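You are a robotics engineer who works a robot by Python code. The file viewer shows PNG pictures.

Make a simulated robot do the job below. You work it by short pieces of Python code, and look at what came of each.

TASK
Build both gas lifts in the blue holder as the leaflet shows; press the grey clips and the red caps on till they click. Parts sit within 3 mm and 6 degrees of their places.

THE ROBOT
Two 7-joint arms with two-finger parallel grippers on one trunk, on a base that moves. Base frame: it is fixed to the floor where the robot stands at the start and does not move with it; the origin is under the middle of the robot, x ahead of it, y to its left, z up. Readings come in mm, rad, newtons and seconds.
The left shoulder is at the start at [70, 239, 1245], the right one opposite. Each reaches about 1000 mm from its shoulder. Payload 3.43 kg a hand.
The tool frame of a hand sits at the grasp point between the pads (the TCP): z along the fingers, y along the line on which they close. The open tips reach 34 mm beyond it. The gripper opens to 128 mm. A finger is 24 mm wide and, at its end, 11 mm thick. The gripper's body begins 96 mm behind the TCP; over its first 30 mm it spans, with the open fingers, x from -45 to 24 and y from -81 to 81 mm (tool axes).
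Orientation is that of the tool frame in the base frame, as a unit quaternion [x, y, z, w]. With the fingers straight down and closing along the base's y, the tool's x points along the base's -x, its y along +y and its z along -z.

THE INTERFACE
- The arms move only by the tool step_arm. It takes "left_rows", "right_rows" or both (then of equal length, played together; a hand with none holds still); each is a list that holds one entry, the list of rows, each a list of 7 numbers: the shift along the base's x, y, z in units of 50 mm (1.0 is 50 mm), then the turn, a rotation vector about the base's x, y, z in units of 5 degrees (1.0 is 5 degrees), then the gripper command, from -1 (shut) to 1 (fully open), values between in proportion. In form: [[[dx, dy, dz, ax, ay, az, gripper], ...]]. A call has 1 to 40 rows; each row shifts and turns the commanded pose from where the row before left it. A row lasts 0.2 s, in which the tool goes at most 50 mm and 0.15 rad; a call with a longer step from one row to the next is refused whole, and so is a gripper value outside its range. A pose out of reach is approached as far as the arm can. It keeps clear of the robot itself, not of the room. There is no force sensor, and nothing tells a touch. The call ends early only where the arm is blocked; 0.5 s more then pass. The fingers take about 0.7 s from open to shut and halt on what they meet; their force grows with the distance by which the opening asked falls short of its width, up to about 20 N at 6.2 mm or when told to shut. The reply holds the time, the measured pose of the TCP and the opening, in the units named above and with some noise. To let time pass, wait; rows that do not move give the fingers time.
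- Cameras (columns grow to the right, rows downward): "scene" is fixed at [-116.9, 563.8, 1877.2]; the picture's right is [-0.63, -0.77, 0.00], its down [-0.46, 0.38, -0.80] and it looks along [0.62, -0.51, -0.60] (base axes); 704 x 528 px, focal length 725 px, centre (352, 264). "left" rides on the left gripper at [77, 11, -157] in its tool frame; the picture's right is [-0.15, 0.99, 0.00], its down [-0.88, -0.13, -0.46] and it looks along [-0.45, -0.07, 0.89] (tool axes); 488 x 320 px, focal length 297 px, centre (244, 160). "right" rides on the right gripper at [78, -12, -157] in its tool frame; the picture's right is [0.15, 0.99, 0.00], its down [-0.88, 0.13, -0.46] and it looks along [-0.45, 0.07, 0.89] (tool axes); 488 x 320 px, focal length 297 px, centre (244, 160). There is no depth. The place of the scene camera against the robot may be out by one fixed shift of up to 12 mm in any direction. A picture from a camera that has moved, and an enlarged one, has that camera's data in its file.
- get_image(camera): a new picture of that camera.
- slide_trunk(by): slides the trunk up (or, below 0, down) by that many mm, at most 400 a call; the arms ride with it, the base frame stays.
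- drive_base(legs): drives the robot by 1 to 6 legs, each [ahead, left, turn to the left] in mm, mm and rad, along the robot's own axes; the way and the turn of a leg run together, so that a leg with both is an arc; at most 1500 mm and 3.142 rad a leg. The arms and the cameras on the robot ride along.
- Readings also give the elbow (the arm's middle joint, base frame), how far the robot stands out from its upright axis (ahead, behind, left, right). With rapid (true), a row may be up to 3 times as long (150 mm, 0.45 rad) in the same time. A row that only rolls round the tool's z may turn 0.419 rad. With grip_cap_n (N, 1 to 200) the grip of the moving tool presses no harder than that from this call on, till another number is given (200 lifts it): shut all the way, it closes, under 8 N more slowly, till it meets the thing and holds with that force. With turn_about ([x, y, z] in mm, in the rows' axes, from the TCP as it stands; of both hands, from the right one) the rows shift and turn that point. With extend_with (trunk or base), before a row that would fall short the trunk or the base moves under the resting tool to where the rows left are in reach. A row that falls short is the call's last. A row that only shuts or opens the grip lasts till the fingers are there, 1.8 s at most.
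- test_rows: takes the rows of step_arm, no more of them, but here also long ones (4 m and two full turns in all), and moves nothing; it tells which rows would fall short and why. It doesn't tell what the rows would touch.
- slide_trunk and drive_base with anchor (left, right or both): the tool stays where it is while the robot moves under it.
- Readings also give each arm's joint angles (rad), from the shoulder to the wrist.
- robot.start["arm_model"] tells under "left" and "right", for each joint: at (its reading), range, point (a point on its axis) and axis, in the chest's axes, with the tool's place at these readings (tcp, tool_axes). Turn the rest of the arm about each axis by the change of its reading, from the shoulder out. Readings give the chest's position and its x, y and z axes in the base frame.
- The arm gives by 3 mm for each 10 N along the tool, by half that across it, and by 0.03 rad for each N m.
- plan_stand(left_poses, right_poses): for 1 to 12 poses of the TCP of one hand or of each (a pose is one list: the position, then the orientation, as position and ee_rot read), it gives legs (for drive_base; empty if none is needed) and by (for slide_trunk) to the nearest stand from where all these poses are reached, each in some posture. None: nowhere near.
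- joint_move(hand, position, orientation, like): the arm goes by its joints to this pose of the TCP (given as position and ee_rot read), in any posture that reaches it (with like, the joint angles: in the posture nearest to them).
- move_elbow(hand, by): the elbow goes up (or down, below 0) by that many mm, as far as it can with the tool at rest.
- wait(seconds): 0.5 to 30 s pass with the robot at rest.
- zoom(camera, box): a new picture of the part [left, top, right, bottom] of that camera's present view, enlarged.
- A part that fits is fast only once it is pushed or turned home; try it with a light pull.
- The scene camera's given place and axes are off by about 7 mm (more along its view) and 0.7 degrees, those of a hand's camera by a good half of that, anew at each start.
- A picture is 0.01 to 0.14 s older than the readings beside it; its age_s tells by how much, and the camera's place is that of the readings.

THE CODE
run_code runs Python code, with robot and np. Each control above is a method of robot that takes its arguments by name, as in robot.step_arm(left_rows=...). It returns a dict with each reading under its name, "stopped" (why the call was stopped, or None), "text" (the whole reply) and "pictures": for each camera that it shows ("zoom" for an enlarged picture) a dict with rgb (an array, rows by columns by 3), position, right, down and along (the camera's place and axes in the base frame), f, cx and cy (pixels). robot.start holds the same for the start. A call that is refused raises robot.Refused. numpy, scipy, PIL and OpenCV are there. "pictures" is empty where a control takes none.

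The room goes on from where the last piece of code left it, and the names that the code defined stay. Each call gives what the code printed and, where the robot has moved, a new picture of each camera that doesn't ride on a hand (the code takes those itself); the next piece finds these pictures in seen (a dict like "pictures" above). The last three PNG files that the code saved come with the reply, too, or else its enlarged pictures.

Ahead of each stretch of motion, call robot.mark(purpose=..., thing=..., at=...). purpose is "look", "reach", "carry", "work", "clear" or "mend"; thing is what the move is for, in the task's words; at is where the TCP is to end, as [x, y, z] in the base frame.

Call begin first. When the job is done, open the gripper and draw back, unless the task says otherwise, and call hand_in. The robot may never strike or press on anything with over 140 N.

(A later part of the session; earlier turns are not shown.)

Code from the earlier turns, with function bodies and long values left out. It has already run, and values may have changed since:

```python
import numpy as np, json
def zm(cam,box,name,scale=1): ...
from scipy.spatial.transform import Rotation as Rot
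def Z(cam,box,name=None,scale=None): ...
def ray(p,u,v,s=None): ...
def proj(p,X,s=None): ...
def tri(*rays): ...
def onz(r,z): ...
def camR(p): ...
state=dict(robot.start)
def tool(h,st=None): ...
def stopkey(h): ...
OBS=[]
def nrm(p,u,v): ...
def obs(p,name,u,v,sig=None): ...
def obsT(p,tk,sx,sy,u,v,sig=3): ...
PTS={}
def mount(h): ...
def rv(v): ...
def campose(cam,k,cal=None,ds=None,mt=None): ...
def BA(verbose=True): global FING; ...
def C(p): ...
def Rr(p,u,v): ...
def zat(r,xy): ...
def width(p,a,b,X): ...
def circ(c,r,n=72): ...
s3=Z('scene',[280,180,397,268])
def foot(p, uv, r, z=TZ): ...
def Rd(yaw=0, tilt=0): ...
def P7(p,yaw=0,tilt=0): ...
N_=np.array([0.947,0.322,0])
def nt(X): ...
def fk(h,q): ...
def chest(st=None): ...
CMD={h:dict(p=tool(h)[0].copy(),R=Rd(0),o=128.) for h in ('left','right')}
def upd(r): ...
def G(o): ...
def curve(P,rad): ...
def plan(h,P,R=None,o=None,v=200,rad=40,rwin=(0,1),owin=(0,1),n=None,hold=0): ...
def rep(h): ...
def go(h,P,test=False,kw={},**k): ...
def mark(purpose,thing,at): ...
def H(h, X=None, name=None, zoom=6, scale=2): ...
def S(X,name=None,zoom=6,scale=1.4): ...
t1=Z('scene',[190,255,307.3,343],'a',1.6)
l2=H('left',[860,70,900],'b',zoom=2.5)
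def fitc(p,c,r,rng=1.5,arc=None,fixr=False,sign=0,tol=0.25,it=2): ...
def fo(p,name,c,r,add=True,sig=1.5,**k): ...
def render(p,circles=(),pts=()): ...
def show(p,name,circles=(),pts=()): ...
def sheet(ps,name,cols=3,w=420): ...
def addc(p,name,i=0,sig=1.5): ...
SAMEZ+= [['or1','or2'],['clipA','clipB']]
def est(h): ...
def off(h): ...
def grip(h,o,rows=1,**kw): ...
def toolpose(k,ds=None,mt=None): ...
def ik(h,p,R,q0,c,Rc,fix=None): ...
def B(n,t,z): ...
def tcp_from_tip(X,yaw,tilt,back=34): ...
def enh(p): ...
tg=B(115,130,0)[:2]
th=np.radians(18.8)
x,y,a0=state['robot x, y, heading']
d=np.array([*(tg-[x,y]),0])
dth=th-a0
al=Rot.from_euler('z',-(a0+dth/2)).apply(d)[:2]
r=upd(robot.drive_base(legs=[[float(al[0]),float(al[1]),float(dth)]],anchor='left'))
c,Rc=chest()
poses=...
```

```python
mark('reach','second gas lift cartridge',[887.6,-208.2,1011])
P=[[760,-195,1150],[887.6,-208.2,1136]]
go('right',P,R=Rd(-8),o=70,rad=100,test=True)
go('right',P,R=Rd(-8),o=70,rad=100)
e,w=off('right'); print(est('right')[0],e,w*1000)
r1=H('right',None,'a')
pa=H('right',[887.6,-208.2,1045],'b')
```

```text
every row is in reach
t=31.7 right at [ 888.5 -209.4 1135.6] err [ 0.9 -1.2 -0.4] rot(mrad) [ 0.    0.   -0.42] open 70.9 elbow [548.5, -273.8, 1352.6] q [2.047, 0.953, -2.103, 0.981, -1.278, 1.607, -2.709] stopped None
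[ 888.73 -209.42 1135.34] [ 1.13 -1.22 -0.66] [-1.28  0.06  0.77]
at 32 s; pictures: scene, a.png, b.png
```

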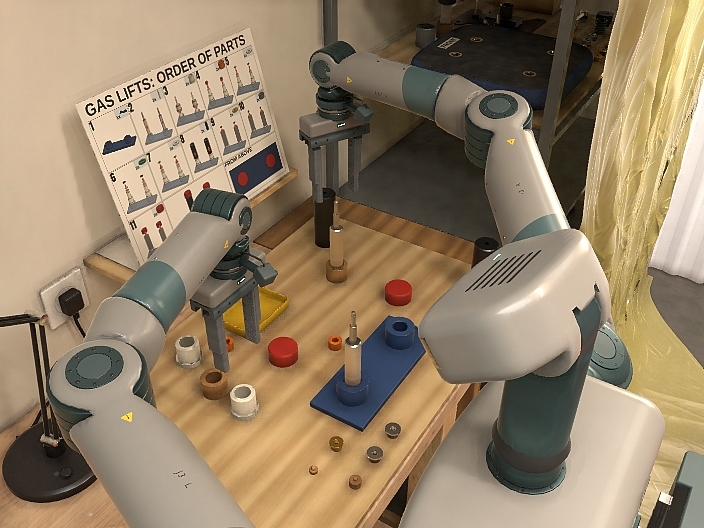

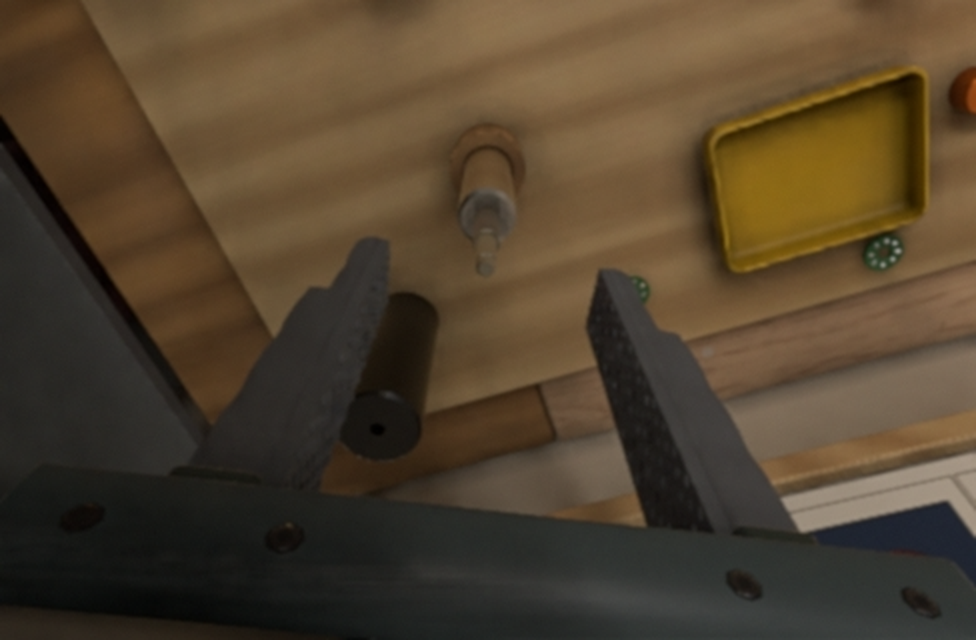

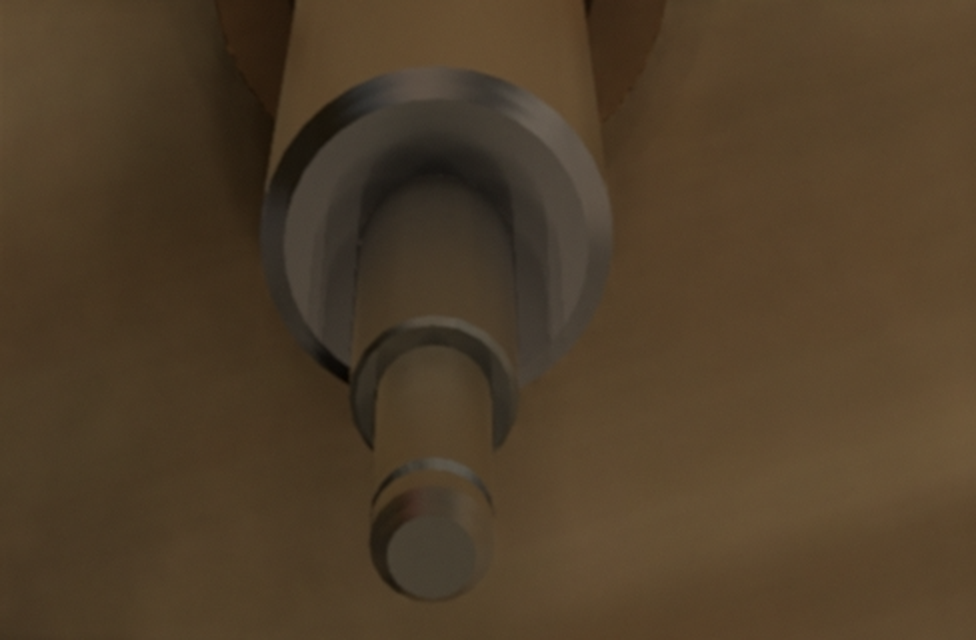

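```python
kR=stopkey('right')
rz=Z('right',[366,185,488,265],'a'); rz['key']=kR
sz=Z('scene',[215,140,332.3,228],'b',1.4)
rg=H('right',[925,20,895],'c',zoom=3.5)
```

```text
at 32 s; pictures: a.png, b.png, c.png
```

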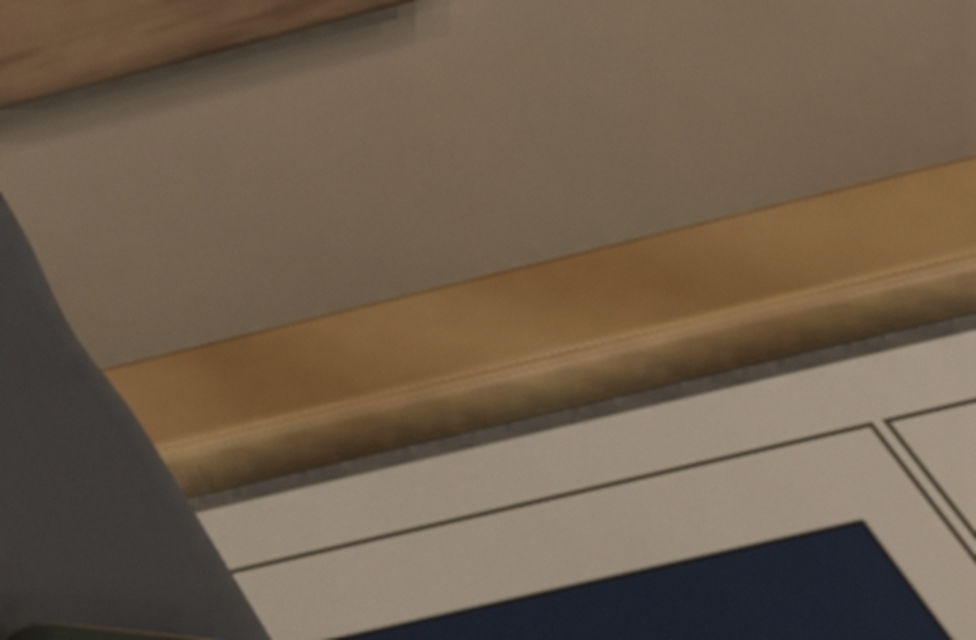

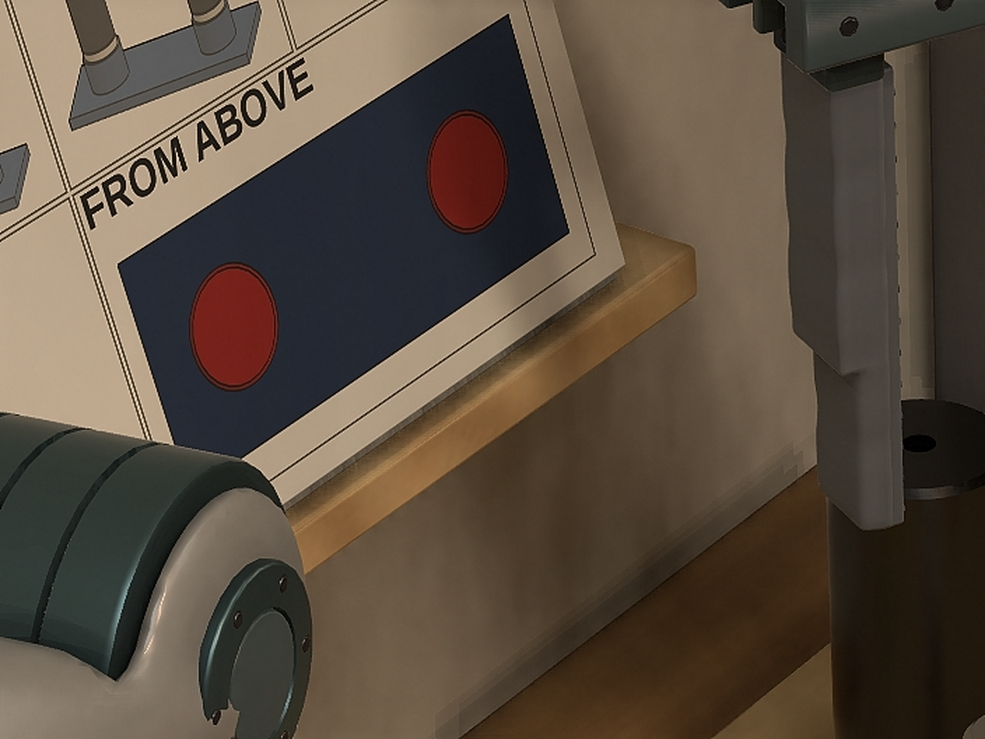

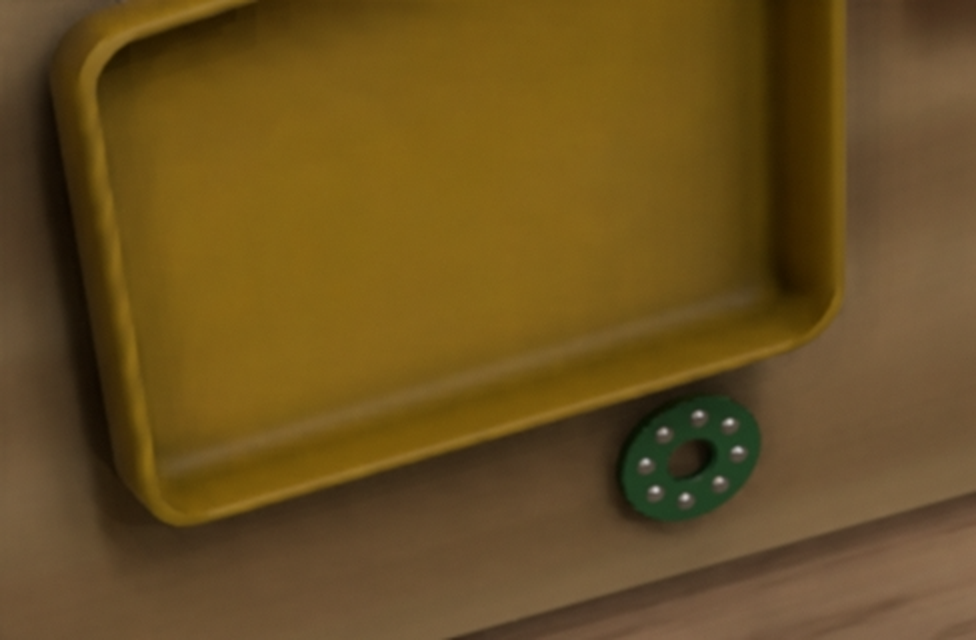

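```python
obs(pa,'pinB0',432,556,1.5); obs(s3,'pinB0',540,202,1.5); obs(rg,'g1',691,459,2)
p=H('right',[1009,-270,1024]); c_=fo(p,'tube2',[1008,-268,1024],4.4,rng=3); obs(s3,'tube2',429,122,1.5)
obsT(r1,kR,1,-1,389,238,1.5); obsT(r1,kR,1,1,600,268,1.5); obsT(r1,kR,-1,1,586,326,1.5); obsT(sz,kR,1,1,903,522,3)
SAMEZ.append(['pinA0','pinB0'])
BA(1)
for n in ['pinB0','g1','tube2','sockB','pinA1']: print(n,PTS[n],nt(PTS[n]))
def edge_hit(rs,p,a,b):
    o,d1=Rr(p,*a); _,d2=Rr(p,*b); n=np.cross(d1,d2); o2,d=rs; return o2+d*((o-o2)@n)/(d@n)
for uv in [(696,296),(305,571)]: print('shelf lower edge',nt(edge_hit(Rr(sz,*uv),rz,(107,370),(976,157))))
for uv in [(696,252),(300,520)]: print('shelf upper edge',nt(edge_hit(Rr(sz,*uv),rz,(160,446),(976,256))))
print('tray back rim',[nt(edge_hit(Rr(t1,*uv),rg,(200,524),(780,352))) for uv in [(240,556),(575,281)]])
for uv in [(180,525),(800,345),(843,295),(140,490)]: print(nt(onz(Rr(rg,*uv),911)))
fo(pa,'bt',[887.6,-208.2,1020],14,add=False); print(est('right')[0])
```

```text
tube2 right [1009.02 -265.96 1024.  ] 3.48 0.44
scene [-3.37  4.35 21.02] [ 0.13 -0.16 -0.45] +- [1.62 1.7  1.26] [0.08 0.07 0.05]
left [ 6.26 -0.93  2.27] [-0.06 -0.13 -0.12] +- [0.33 0.44 0.64] [0.1  0.08 0.06]
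right [ 1.22 -4.74 -4.18] [-0.04 -0.42  0.33] +- [0.46 0.47 0.64] [0.11 0.11 0.07]
fing [11.77  0.8  33.94] rms 0.7013196682859271
  out right ('right', 0.0) (-1, -1) [-0.29 -3.51]
  out scene None tube2 [-3.79 -1.15]
pinB0 [ 889.44 -210.86 1085.07] [ 774. -486. 1085.]
g1 [955.33  71.36 893.62] [ 928. -240.  894.]
tube2 [1002.88 -263.81 1031.79] [ 865. -573. 1032.]
sockB [ 643.72 -171.74  938.92] [ 554. -370.  939.]
pinA1 [ 588.77  -10.75 1097.52] [ 554. -200. 1098.]
shelf lower edge [ 906. -535. 1081.]
shelf lower edge [ 879. -346. 1107.]
shelf upper edge [ 873. -492. 1124.]
shelf upper edge [ 806. -262. 1190.]
tray back rim [array([ 897., -228.,  917.]), array([ 899., -341.,  914.])]
[ 899. -346.  911.]
[ 900. -229.  911.]
[ 892. -221.  911.]
[ 889. -352.  911.]
bt right [ 889.22 -210.99 1020.  ] 13.95 0.88
[ 888.77 -209.01 1135.21]
at 32 s; pictures: 147_zoom.png
```

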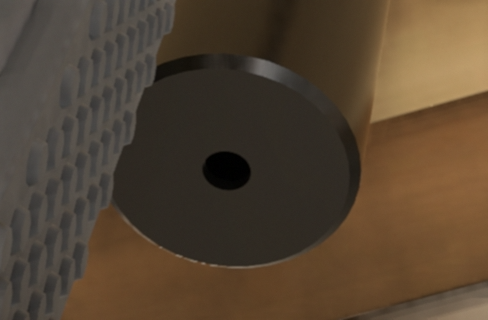

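```python
OBS[:]=[o for o in OBS if not(o['name']=='tube2' and o['cam']=='right')]; obs(p,'tube2',453,342,2); PTS.pop('tube2')
BA(1); print(PTS['tube2'],PTS['pinB0'],PTS['sockB'])
cb=fo(pa,'bt',[889,-211,1020],14,add=False)
e,w=off('right')
tgt=np.array([*(0.5*(cb+PTS['pinB0']))[:2],1011])-e
go('right',[tgt+[0,0,60],tgt],o=45,v=150,owin=(0.2,1))
pa=H('right',[889.3,-210.9,1000],'a',zoom=3)
cb=fo(pa,'bt',[889,-211,1020],14,add=False,rng=2.5); print(est('right')[0])
```

```text
scene [-4.41  4.09 21.42] [ 0.11 -0.11 -0.45] +- [1.55 1.7  1.27] [0.08 0.07 0.05]
left [ 6.33 -0.82  2.28] [-0.03 -0.15 -0.12] +- [0.33 0.44 0.64] [0.1  0.08 0.06]
right [ 1.13 -4.75 -4.18] [-0.04 -0.39  0.3 ] +- [0.45 0.46 0.64] [0.1  0.11 0.06]
fing [11.76  0.8  33.94] rms 0.6133714506184751
  out right ('right', 0.0) (-1, -1) [-0.33 -3.85]
[1012.21 -272.92 1023.31] [ 889.59 -210.81 1084.98] [ 643.49 -171.76  938.99]
bt right [ 889.34 -210.93 1020.  ] 13.95 0.88
t=34.1 right at [ 888.9 -209.8 1011.6] err [ 0.67  0.33 -0.12] rot(mrad) [0.14 1.99 1.57] open 44.8 elbow [559.8, -281.9, 1304.4] q [1.854, 0.995, -2.105, 1.052, -1.29, 1.395, -2.681] stopped None
bt right [ 889.17 -210.11 1020.  ] 13.93 0.82
[ 888.85 -209.38 1011.29]
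at 34 s; pictures: scene, a.png
```

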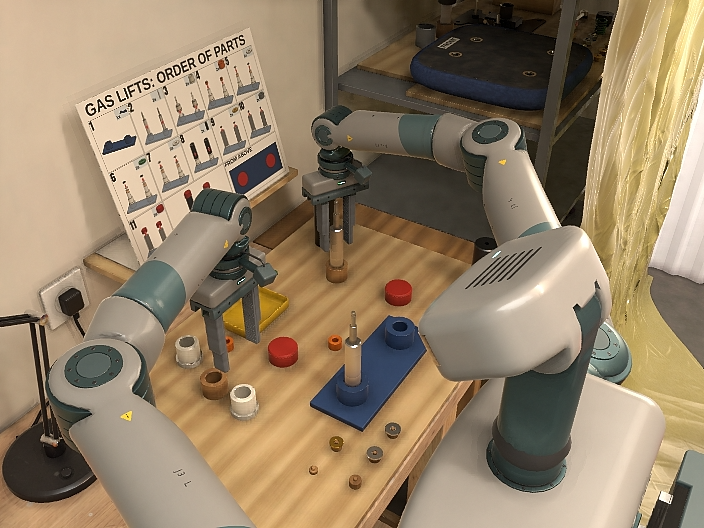

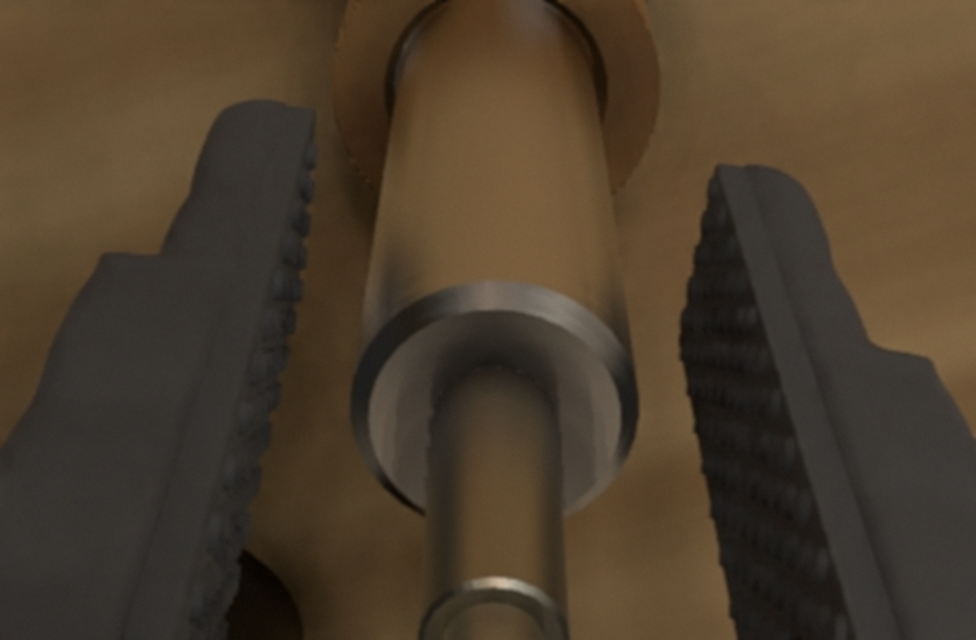

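```python
kR=stopkey('right'); obsT(pa,kR,1,-1,315,108,2);obsT(pa,kR,1,1,718,165,2);obsT(pa,kR,-1,1,681,352,4)
grip('right',0)
e,w=off('right'); print(est('right')[0],e,w*1000)
p0=CMD['right']['p']
tgt=np.array([643.5,-171.7,1074])-e*0.5
mark('carry','second gas lift cartridge',[643.5,-171.7,1023])
go('right',[p0+[0,0,85],tgt+[0,0,22],tgt],R=Rd(5),v=170,rad=40,rwin=(0.2,0.9))
e,w=off('right'); print(est('right')[0],e,w*1000)
pa6=H('right',[643.5,-171.7,945],zoom=5); pb6=S([643.5,-171.7,950],zoom=10)
sk=fo(pa6,'sockB',PTS['sockB'],27.9,arc=[(55,315)])
a=fo(pa6,'bot',[643.5,-171.7,956],13.2,add=False,arc=[(110,260)],rng=2.5)
b=fo(pb6,'bot',[643.5,-171.7,954],12.5,add=False,arc=[(60,210)],rng=2.5)
sk2=fo(pb6,'sockB',PTS['sockB'],27.9,add=False,arc=[(20,250)])
print(tri(Rr(pa6,*proj(C(pa6),a)),Rr(pb6,*proj(C(pb6),b))))
sheet([pa6,pb6],'a',w=600)
```

```text
t=34.8 right at [ 888.9 -210.1 1011.9] err [0.67 0.03 0.18] rot(mrad) [0.14 1.99 1.57] open 27.5 elbow [557.6, -283.4, 1302.2] q [1.854, 0.993, -2.105, 1.049, -1.29, 1.395, -2.681] stopped None
[ 888.83 -209.71 1011.65] [ 0.6   0.42 -0.06] [-0.7   2.47  2.26]
t=38.2 right at [ 643.8 -172.1 1074. ] err [ 0.6  -0.19 -0.03] rot(mrad) [ 2.09 -1.91  2.76] open 27.5 elbow [409.4, -417.9, 1276.5] q [2.218, 1.463, -2.072, 2.065, -1.449, 1.662, -2.307] stopped None
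[ 644.15 -171.89 1074.45] [0.96 0.02 0.41] [ 2.78 -1.61  2.14]
sockB right [ 644.05 -171.75  938.99] 27.88 0.83
bot right [ 645.67 -171.67  956.  ] 13.23 1.0
bot scene [ 645.17 -171.81  954.  ] 12.2 1.0
sockB scene [ 643.5  -171.71  938.99] 27.92 0.91
(array([ 645.85, -171.79,  953.86]), [0.53, 0.53])
at 38 s; pictures: scene, a.png
```

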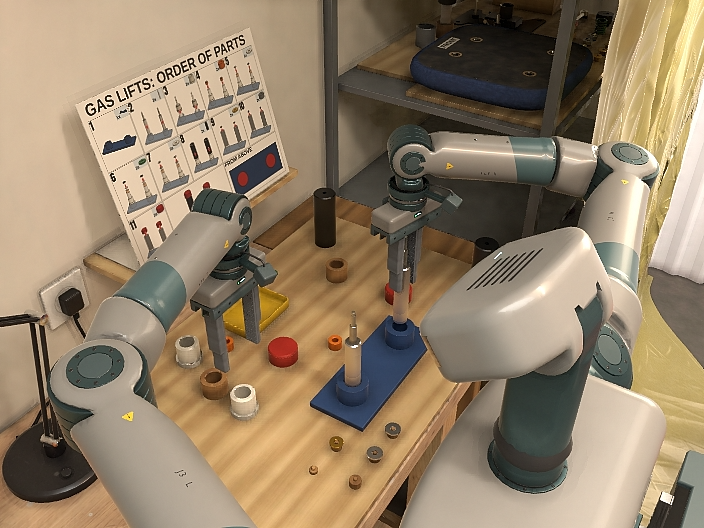

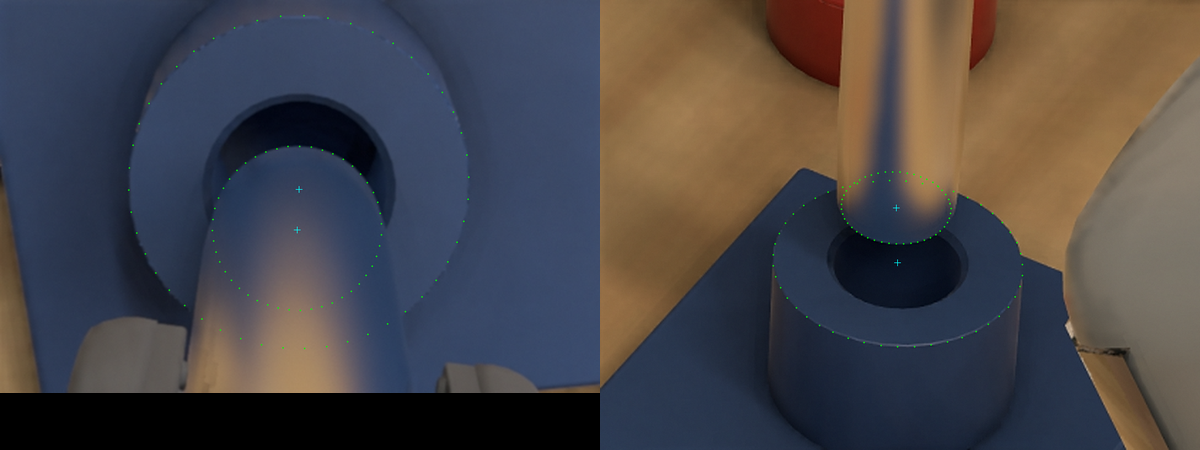

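```python
p0=CMD['right']['p']
go('right',[p0+[-1.2,0,-8],p0+[-0.9,0,-55.5]],v=60,rad=5)
e,w=off('right'); print(est('right')[0],e,w*1000)
pb=S([643.5,-171.7,985],'b',zoom=6,scale=1)
```

```text
t=39.9 right at [ 641.3 -170.9 1023.6] err [-1.    1.01  5.07] rot(mrad) [-1.74 -6.08  2.76] open 27.5 elbow [409.4, -421.3, 1267.5] q [2.114, 1.477, -2.105, 2.087, -1.532, 1.55, -2.3] stopped None
[ 641.88 -171.45 1023.72] [-0.42  0.47  5.18] [-2.4  -6.26  2.35]
at 40 s; pictures: scene, b.png
```

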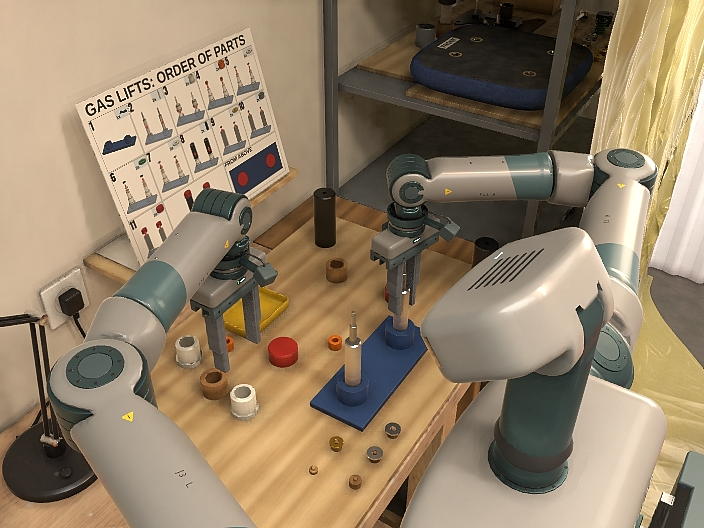

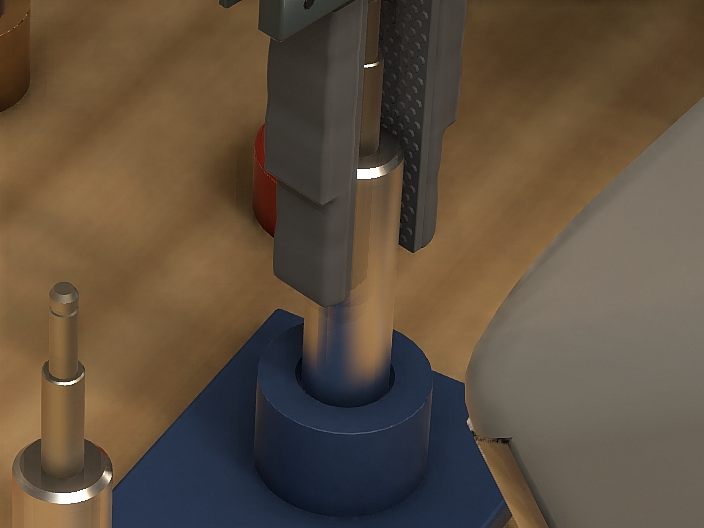

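```python
p0=CMD['right']['p']
mark('clear','second gas lift cartridge',[643,-171.7,1163])
go('right',[p0+[0,0,5]],o=64,n=3)
r=upd(robot.slide_trunk(by=140)); print(r['text'])
for h in ('left','right'):
    p,R=est(h); print(h,p-CMD[h]['p'],(Rot.from_matrix(R)*CMD[h]['R'].inv()).as_rotvec()*1000)
kR=stopkey('right')
pa6=H('right',[643.5,-171.7,1065],'a'); pb=S([643.5,-171.7,1070],'b',zoom=9,scale=1)
```

```text
t=41.1 right at [ 641.5 -170.7 1023.9] err [-0.8   1.21  0.37] rot(mrad) [-2.   -0.09  0.76] open 64.0 elbow [409.4, -421.3, 1267.5] q [2.114, 1.477, -2.101, 2.087, -1.529, 1.553, -2.3] stopped None
time: 43.3
left_position: [687.7, 150.9, 1200.5]
left_ee_rot: [-0.164, 0.986, 0.002, 0.0]
left_opening: 68.6
left_joint angles: [1.639, -0.23, -1.517, 1.121, -1.529, 1.634, -1.791]
left_elbow: [480.6, 425.9, 1415.8]
right_position: [641.4, -171.0, 1163.6]
right_ee_rot: [-0.044, 0.999, -0.001, 0.0]
right_opening: 64.0
right_joint angles: [2.096, 1.477, -2.089, 2.089, -1.534, 1.552, -2.299]
right_elbow: [408.5, -419.8, 1404.1]
trunk travel left (down, up): [-864.0, 76.0]
robot x, y, heading: [58.8, 162.7, 0.333]
stands out: [634.0, 299.0, 308.0, 742.0]
chest position: [69.2, 161.4, 1385.3]
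chest axes: [[0.9453, 0.3261, -0.0037], [-0.3261, 0.9453, 0.0029], [0.0044, -0.0015, 1.0]]
left [  0.73   0.5  139.64] [-0.61  0.05  0.62]
right [ -0.57   1.13 139.32] [-1.11 -0.58  0.96]
at 43 s; pictures: scene, a.png, b.png
```

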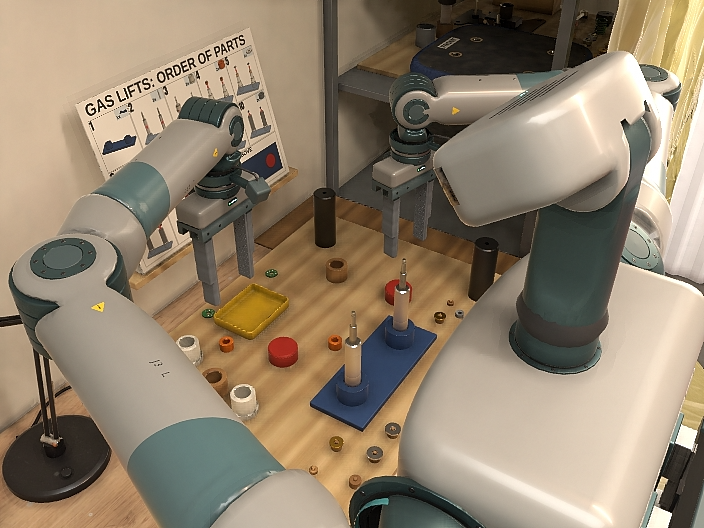

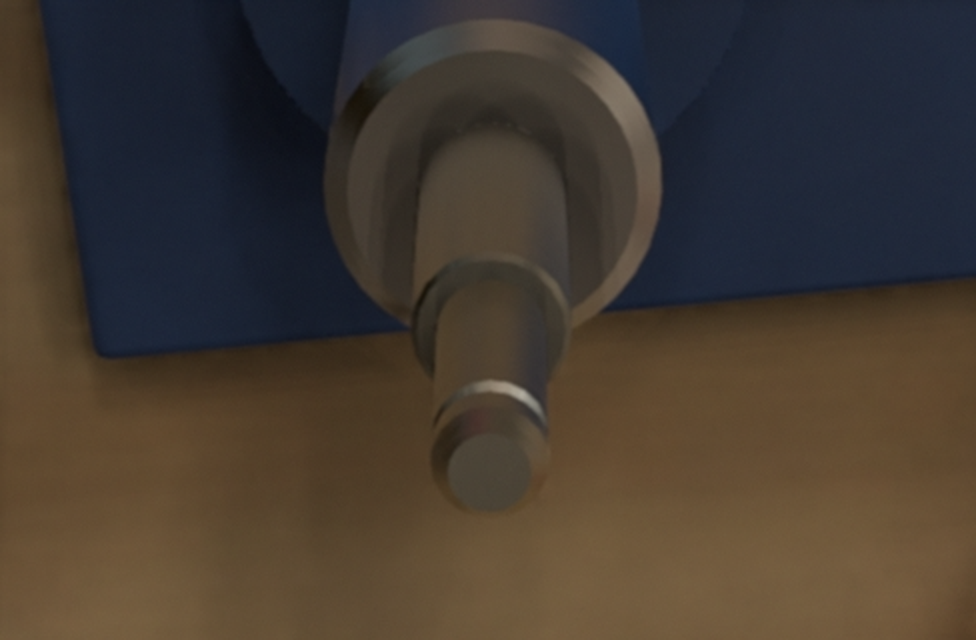

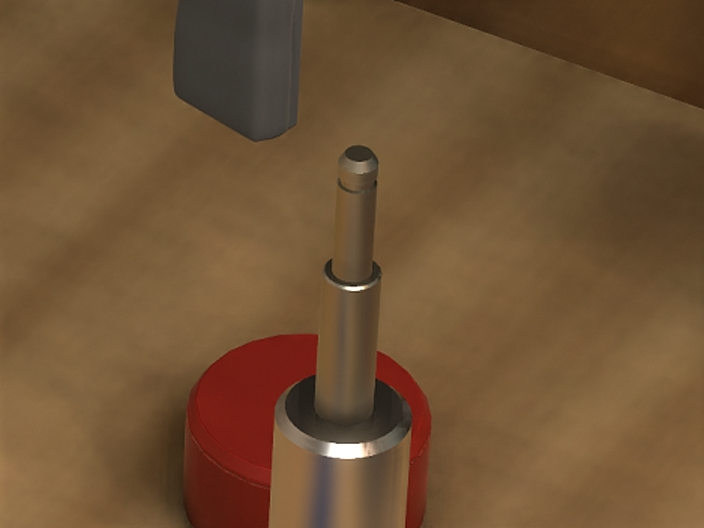

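```python
for h in ('left','right'): CMD[h]['p']=CMD[h]['p']+[0,0,140]
obs(pa6,'pinB1',489,473,1.5); obs(pb,'pinB1',358,153,1); obs(pa6,'cB2',98,357,4); SAMEZ.append(['pinA1','pinB1'])
p=H('right',PTS['sockB'],zoom=5); fo(p,'sockB',PTS['sockB'],27.9,arc=[(55,315)])
sheets=[]
for n,r in [('or2',13.4),('brB',11.9),('clipB',8.9)]:
    p=H('right',PTS[n]); fo(p,n,PTS[n],r,add=False); sheets.append(p)
BA(1)
for n in ['pinA1','pinB1','sockA','sockB']: print(n,PTS[n])
X=B(600,165,1200); mark('clear','white sleeve',X)
go('left',[X],R=Rd(19),v=220)
sl1=np.array([688.5,152,936])
mark('reach','white sleeve',[688.5,152,945])
P=[[720,-60,1163],[700,120,1100],[688.5,152,1010]]
go('right',P,R=Rd(19),o=72,rad=80,test=True)
go('right',P,R=Rd(19),o=72,rad=80)
pa=H('right',sl1,zoom=4); c_=fo(pa,'sl1',sl1,14.4,add=False); c2=fo(pa,'sl1o',sl1-[0,0,2],22,add=False); print(est('right')[0])
sheet([pa],'a',w=800)
```

```text
sockB right [ 643.46 -171.74  938.99] 27.84 0.68
or2 right [717.28 -71.49 908.84] 13.17 0.44
brB right [ 644.04 -282.41  906.12] 12.06 0.86
clipB right [ 630.25 -326.02  899.71] 8.88 0.99
scene [-4.37  4.32 21.17] [ 0.13 -0.11 -0.45] +- [1.51 1.67 1.25] [0.08 0.07 0.05]
left [ 6.26 -0.94  2.04] [-0.04 -0.15 -0.11] +- [0.32 0.44 0.62] [0.1  0.08 0.06]
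right [ 1.04 -4.9  -4.56] [-0.05 -0.41  0.3 ] +- [0.4  0.44 0.62] [0.1  0.1  0.06]
fing [11.79  0.85 33.95] rms 0.619119159860899
  out right ('right', 0.0) (-1, -1) [-0.36 -3.62]
pinA1 [ 588.64  -10.8  1097.63]
pinB1 [ 643.27 -171.69 1097.64]
sockA [589.01 -10.62 938.97]
sockB [ 643.58 -171.93  938.98]
t=46.3 left at [ 515.1  351.5 1200.4] err [0.03 2.04 0.4 ] rot(mrad) [ 1.97  0.33 -1.97] open 68.6 elbow [396.4, 669.3, 1411.4] q [1.621, 0.384, -1.482, 2.028, -1.482, 1.648, -1.494] stopped None
every row is in reach
t=49.8 right at [ 688.7  154.  1011. ] err [0.2 2.  1. ] rot(mrad) [-4.28  1.31  0.  ] open 72.1 elbow [623.8, -139.0, 1409.9] q [1.679, 0.63, -2.117, 1.799, -1.597, 1.084, -1.99] stopped None
sl1 right [688.83 152.37 936.  ] 14.28 0.86
sl1o right [688.96 152.4  934.  ] 21.56 0.98
[ 688.88  154.05 1010.69]
at 50 s; pictures: scene, a.png
```

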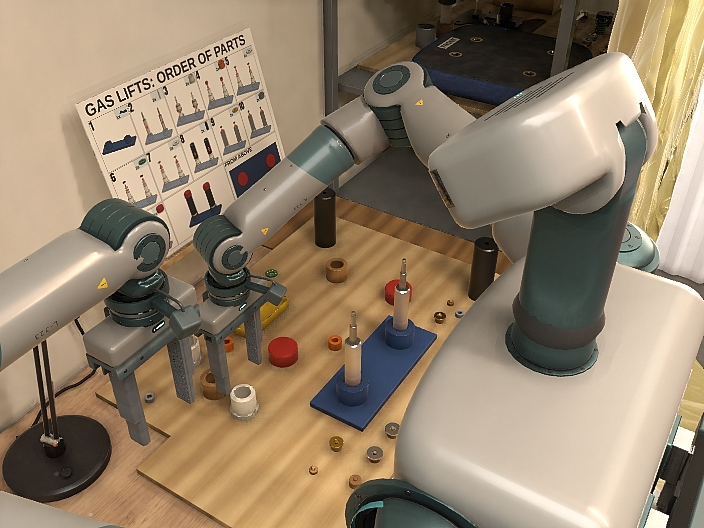

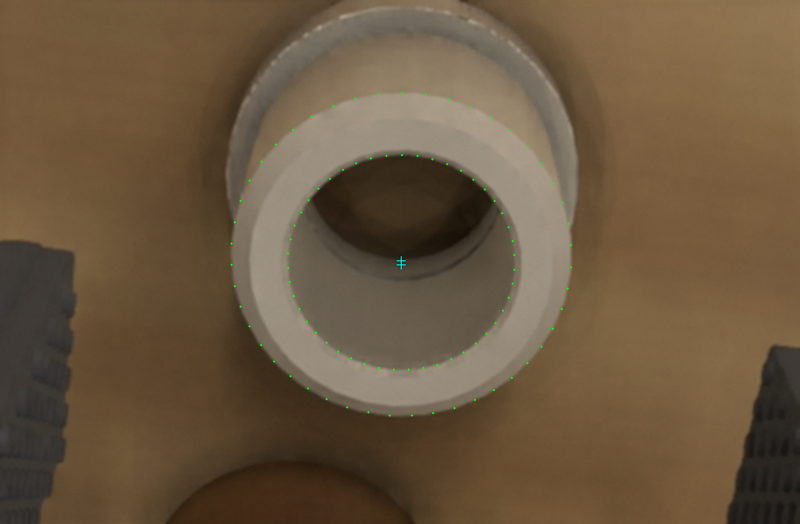

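```python
def rel(h,X):
    # command that brings the TCP to X, as seen from the present stop
    return CMD[h]['p']+np.asarray(X,float)-est(h)[0]
def tl(h,X):
    p,R=est(h); return R.T@(np.asarray(X,float)-p)
go('right',[rel('right',[688.9,152.4,957.5])],o=58,v=130)
grip('right',0)
print(est('right')[0])
pa=H('right',sl1,zoom=4); c_=fo(pa,'sl1',sl1,14.3,add=False); print('in tool',tl('right',c_))
A=np.array([588.7,-10.8,0]); Bk=np.array([643.4,-171.8,0])
p0=CMD['right']['p']
mark('carry','white sleeve',A+[0,0,1005.5])
go('right',[p0+[0,0,90],[640,80,1185],A+[0,0,1185],A+[0,0,1108]],v=200,rad=45)
e,w=off('right'); print(est('right')[0],e,w*1000)
pa2=H('right',A+[0,0,1040],'a',zoom=3); pb=S(A+[0,0,1050],'b',zoom=7,scale=1.2)
```

```text
t=50.9 right at [688.5 150.5 958.5] err [-0.02  0.15  1.69] rot(mrad) [-6.58  2.96  1.97] open 58.2 elbow [628.3, -130.6, 1373.8] q [1.583, 0.607, -2.131, 1.737, -1.662, 1.026, -1.99] stopped None
t=51.9 right at [688.6 150.5 958.3] err [0.08 0.15 1.49] rot(mrad) [-0.66  3.95  1.97] open 42.1 elbow [627.3, -130.3, 1374.4] q [1.583, 0.609, -2.129, 1.738, -1.663, 1.025, -1.991] stopped None
[689.08 151.21 957.86]
sl1 right [689.21 151.31 936.  ] 14.38 0.81
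in tool [-0.22  0.06 21.86]
t=55.4 right at [ 588.5   -9.5 1108.8] err [-0.2  1.3  0.8] rot(mrad) [-0.66  3.95  1.97] open 42.1 elbow [517.7, -327.6, 1445.6] q [1.958, 1.119, -2.169, 2.306, -1.613, 1.276, -2.0] stopped None
[ 588.35   -9.88 1108.82] [-0.35  0.92  0.82] [0.17 3.01 1.42]
at 55 s; pictures: scene, a.png, b.png
```

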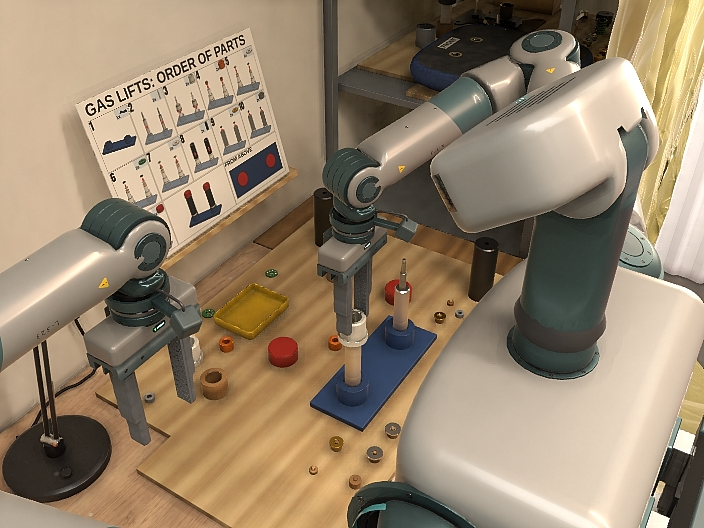

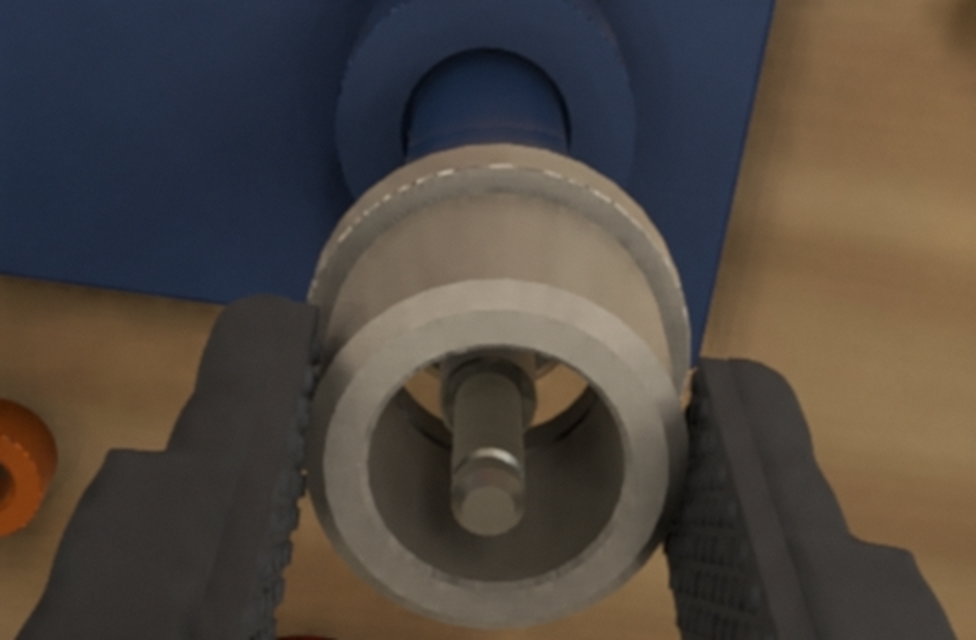

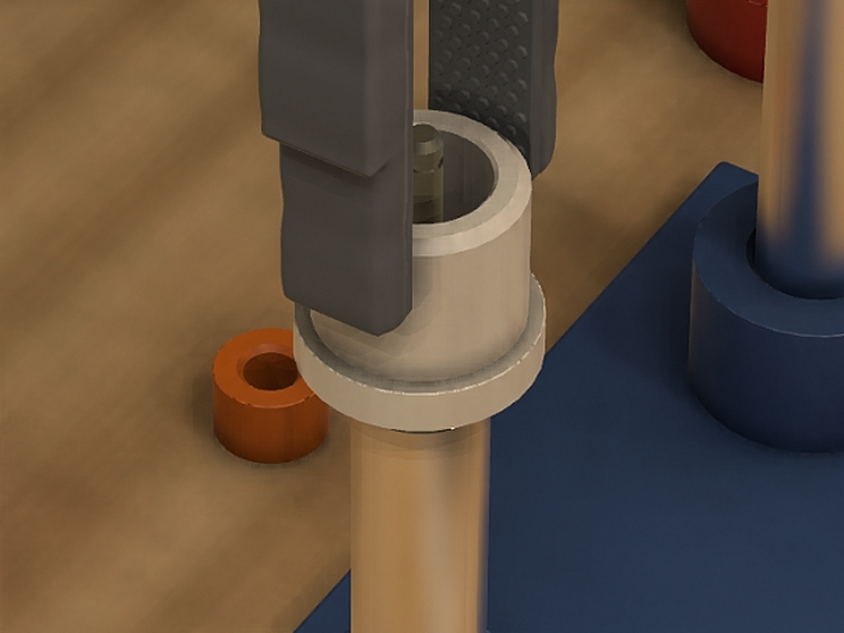

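```python
z=est('right')[0][2]
c_=fo(pa2,'sl top',A+[0,0,z-21.9],14.35,add=False); c2=fo(pa2,'flange',A+[0,0,z-21.9-37],25,add=False,arc=[(130,270)]); pin=onz(Rr(pa2,489,510),1097.6); print('pin',pin,'sleeve-pin',c_-pin)
c3=fo(pb,'flange bottom',A+[0,0,z-67],25,add=False,arc=[(60,220)]); print('scene pin',onz(Rr(pb,424,133),1097.6))
```

```text
sl top right [ 588.32   -9.87 1086.92] 14.45 0.88
flange right [ 586.26  -10.93 1049.92] 24.39 1.0
pin [ 588.66  -10.59 1097.6 ] sleeve-pin [ -0.34   0.72 -10.68]
flange bottom scene [ 589.65  -10.84 1041.82] 25.03 1.0
scene pin [ 588.65  -10.73 1097.6 ]
at 55 s; pictures: none, as the robot has not moved
```

```python
p0=CMD['right']['p']
go('right',[p0+[0.2,-0.6,-6],p0+[0.4,-0.7,-104]],v=80,rad=4)
e,w=off('right'); print(est('right')[0],e,w*1000)
pb=S(A+[0,0,975],'b',zoom=7,scale=1)
```

```text
t=57.7 right at [ 589.6  -10.6 1005.2] err [0.5 0.9 1.2] rot(mrad) [-0.66  3.95  1.97] open 42.1 elbow [540.1, -313.1, 1388.2] q [1.676, 1.082, -2.162, 2.229, -1.854, 1.15, -1.95] stopped None
[ 589.11  -10.47 1005.35] [0.01 1.03 1.35] [0.45 3.51 1.98]
at 58 s; pictures: scene, b.png
```

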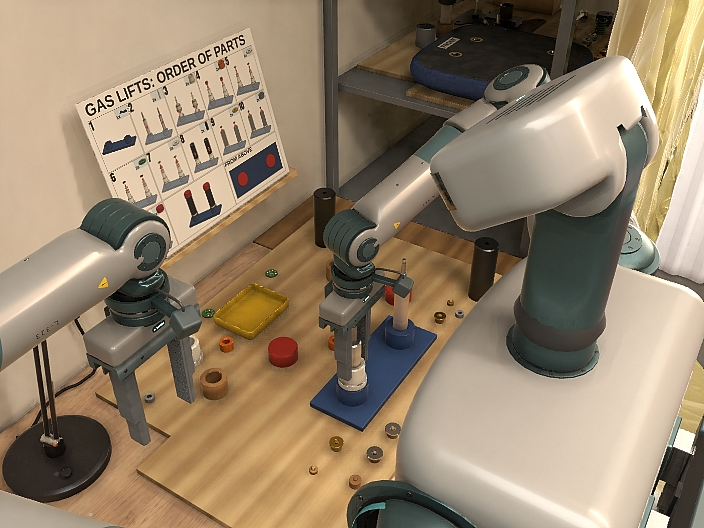

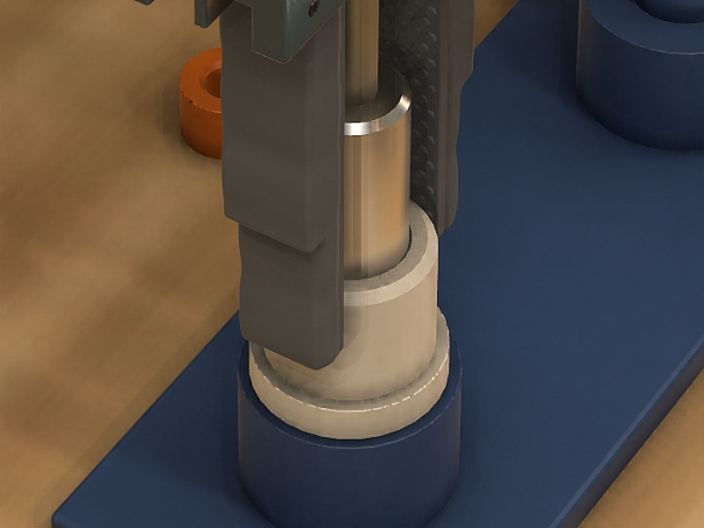

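```python
def seq(h,*segs,test=False,**kw):
    keep=dict(CMD[h]); rows=[]
    for P,k in segs:
        r_,new=plan(h,P,**k); rows+=r_; CMD[h]=new
    if test:
        CMD[h]=keep; t=robot.test_rows(**{h+'_rows':[rows]})['text']; print(len(rows),t); return t
    r=upd(robot.step_arm(**{h+'_rows':[rows]},**kw)); rep(h)
    if r['stopped'] or 'short' in r['text']: print(r['text'])
    return r
def safe(h,*segs,**kw):
    t=seq(h,*segs,test=True)
    assert 'every row is in reach' in t
    return seq(h,*segs,**kw)
sl2=fo(l2,'sl2',[861,168,936.3],14.35,add=False,rng=3); print(nt(sl2))
p0=CMD['right']['p']
mark('clear','white sleeve',p0+[0,0,40]+N_*70)
go('right',[p0],o=64,n=2)
R=Rd(19,15); ax=R.apply([0,0,1]); grasp=np.array([sl2[0],sl2[1],921])-ax*34
mark('reach','second white sleeve',grasp)
safe('right',([p0+[0,0,45],p0+[0,0,60]+N_*110,grasp-ax*110,grasp-ax*50],dict(R=R,o=72,rad=45,rwin=(0.3,0.9))))
pa=H('right',sl2,zoom=4); c_=fo(pa,'sl2',sl2,14.35,add=False); c2=fo(pa,'sl2o',sl2-[0,0,2],21.6,add=False); print(est('right')[0])
pb=S(A+[0,0,975],zoom=7,scale=1); fo(pb,'slA',A+[0,0,984],14.4,add=False,arc=[(40,240)]);  fo(pb,'slA flange',A+[0,0,939],25,add=False,arc=[(60,220)])
sheet([pa,pb],'a',w=600)
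```

```text
sl2 left [861.14 165.77 936.3 ] 14.21 0.75
[ 869. -120.  936.]
t=58.6 right at [ 588.7  -11.1 1005.1] err [-0.4  0.4  1.1] rot(mrad) [-0.66  3.95  1.97] open 64.4 elbow [540.1, -311.2, 1389.4] q [1.674, 1.082, -2.162, 2.227, -1.854, 1.148, -1.951] stopped None
14 every row is in reach
t=61.9 right at [ 840.4  160.  1002.7] err [-0.18  1.31  0.56] rot(mrad) [-3.1   1.   -1.66] open 71.9 elbow [625.2, -130.2, 1378.4] q [1.583, 0.607, -2.026, 1.461, -1.747, 0.963, -2.183] stopped None
sl2 right [861.23 165.62 936.3 ] 14.43 0.84
sl2o right [861.43 165.62 934.3 ] 21.54 0.82
[ 840.41  159.83 1003.  ]
slA scene [589.3 -10.7 984. ] 15.17 0.99
slA flange scene [589.51 -10.8  939.  ] 25.01 1.0
at 62 s; pictures: scene, a.png
```

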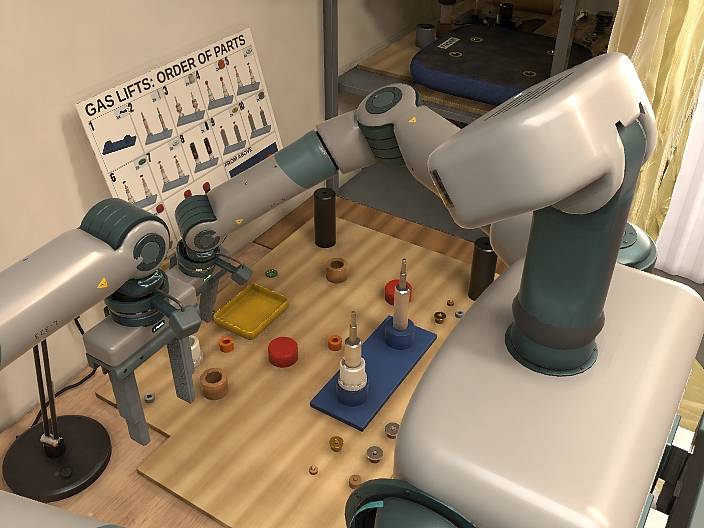

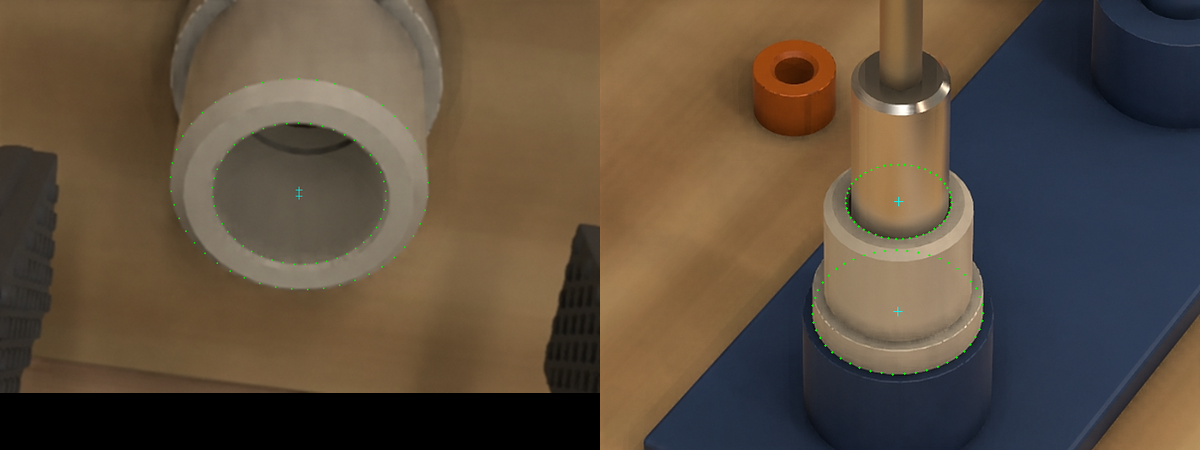

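```python
grasp=np.array([861.3,165.6,921])+N_*1.5-ax*34
go('right',[rel('right',grasp)+[0,0.5,0]],o=58,v=130)
grip('right',0)
pa=H('right',sl2,zoom=4); c_=fo(pa,'sl2',sl2,14.35,add=False); held=tl('right',c_); print('in tool',held)
def place(h,X,R,held): return np.asarray(X,float)-R.apply(held)
p0=CMD['right']['p']; e=np.array([0,0.9,0.7])
fin=place('right',Bk+[0,0,984],R,held)
mark('carry','second white sleeve',fin)
safe('right',([p0+[0,0,30],p0+[0,0,110]-N_*50,fin-e+[25,55,182],fin-e+[0,0,182],fin-e+[0,0,102]],dict(v=200,rad=40)))
e,w=off('right'); print(est('right')[0],e,w*1000)
p,Rt=est('right'); ct=p+Rt@held
pa2=H('right',ct,'a',zoom=4); pb=S(Bk+[0,0,1050],'b',zoom=7,scale=1.2)
c_=fo(pa2,'sl top',ct,14.35,add=False); print(ct)
c3=fo(pb,'flange bottom',ct-[0,0,45],25,add=False,arc=[(60,220)])
```

```text
t=63.3 right at [853.9 163.8 952.8] err [-0.67  1.22 -0.18] rot(mrad) [-1.47  3.28 -1.36] open 57.8 elbow [631.5, -107.4, 1343.7] q [1.492, 0.557, -2.021, 1.326, -1.751, 0.902, -2.238] stopped None
t=64.2 right at [854.1 163.4 952.6] err [-0.47  0.82 -0.38] rot(mrad) [ 0.48  3.61 -1.1 ] open 42.3 elbow [631.5, -107.4, 1343.7] q [1.491, 0.557, -2.019, 1.326, -1.747, 0.901, -2.243] stopped None
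sl2 right [860.28 165.7  936.3 ] 14.39 0.82
in tool [-1.94  0.05 17.47]
21 every row is in reach
t=68.9 right at [ 636.7 -174.6 1101.8] err [-0.67  0.24  0.13] rot(mrad) [-3.1   1.   -1.66] open 42.3 elbow [354.3, -445.7, 1368.5] q [1.932, 1.639, -2.073, 2.239, -1.838, 1.264, -2.498] stopped None
[ 636.55 -174.36 1102.11] [-0.81  0.48  0.44] [-2.08  0.93 -1.09]
sl top right [ 642.58 -172.25 1085.73] 14.37 0.89
[ 642.57 -172.26 1085.73]
flange bottom scene [ 643.18 -172.22 1040.73] 24.95 1.0
at 69 s; pictures: scene, a.png, b.png
```

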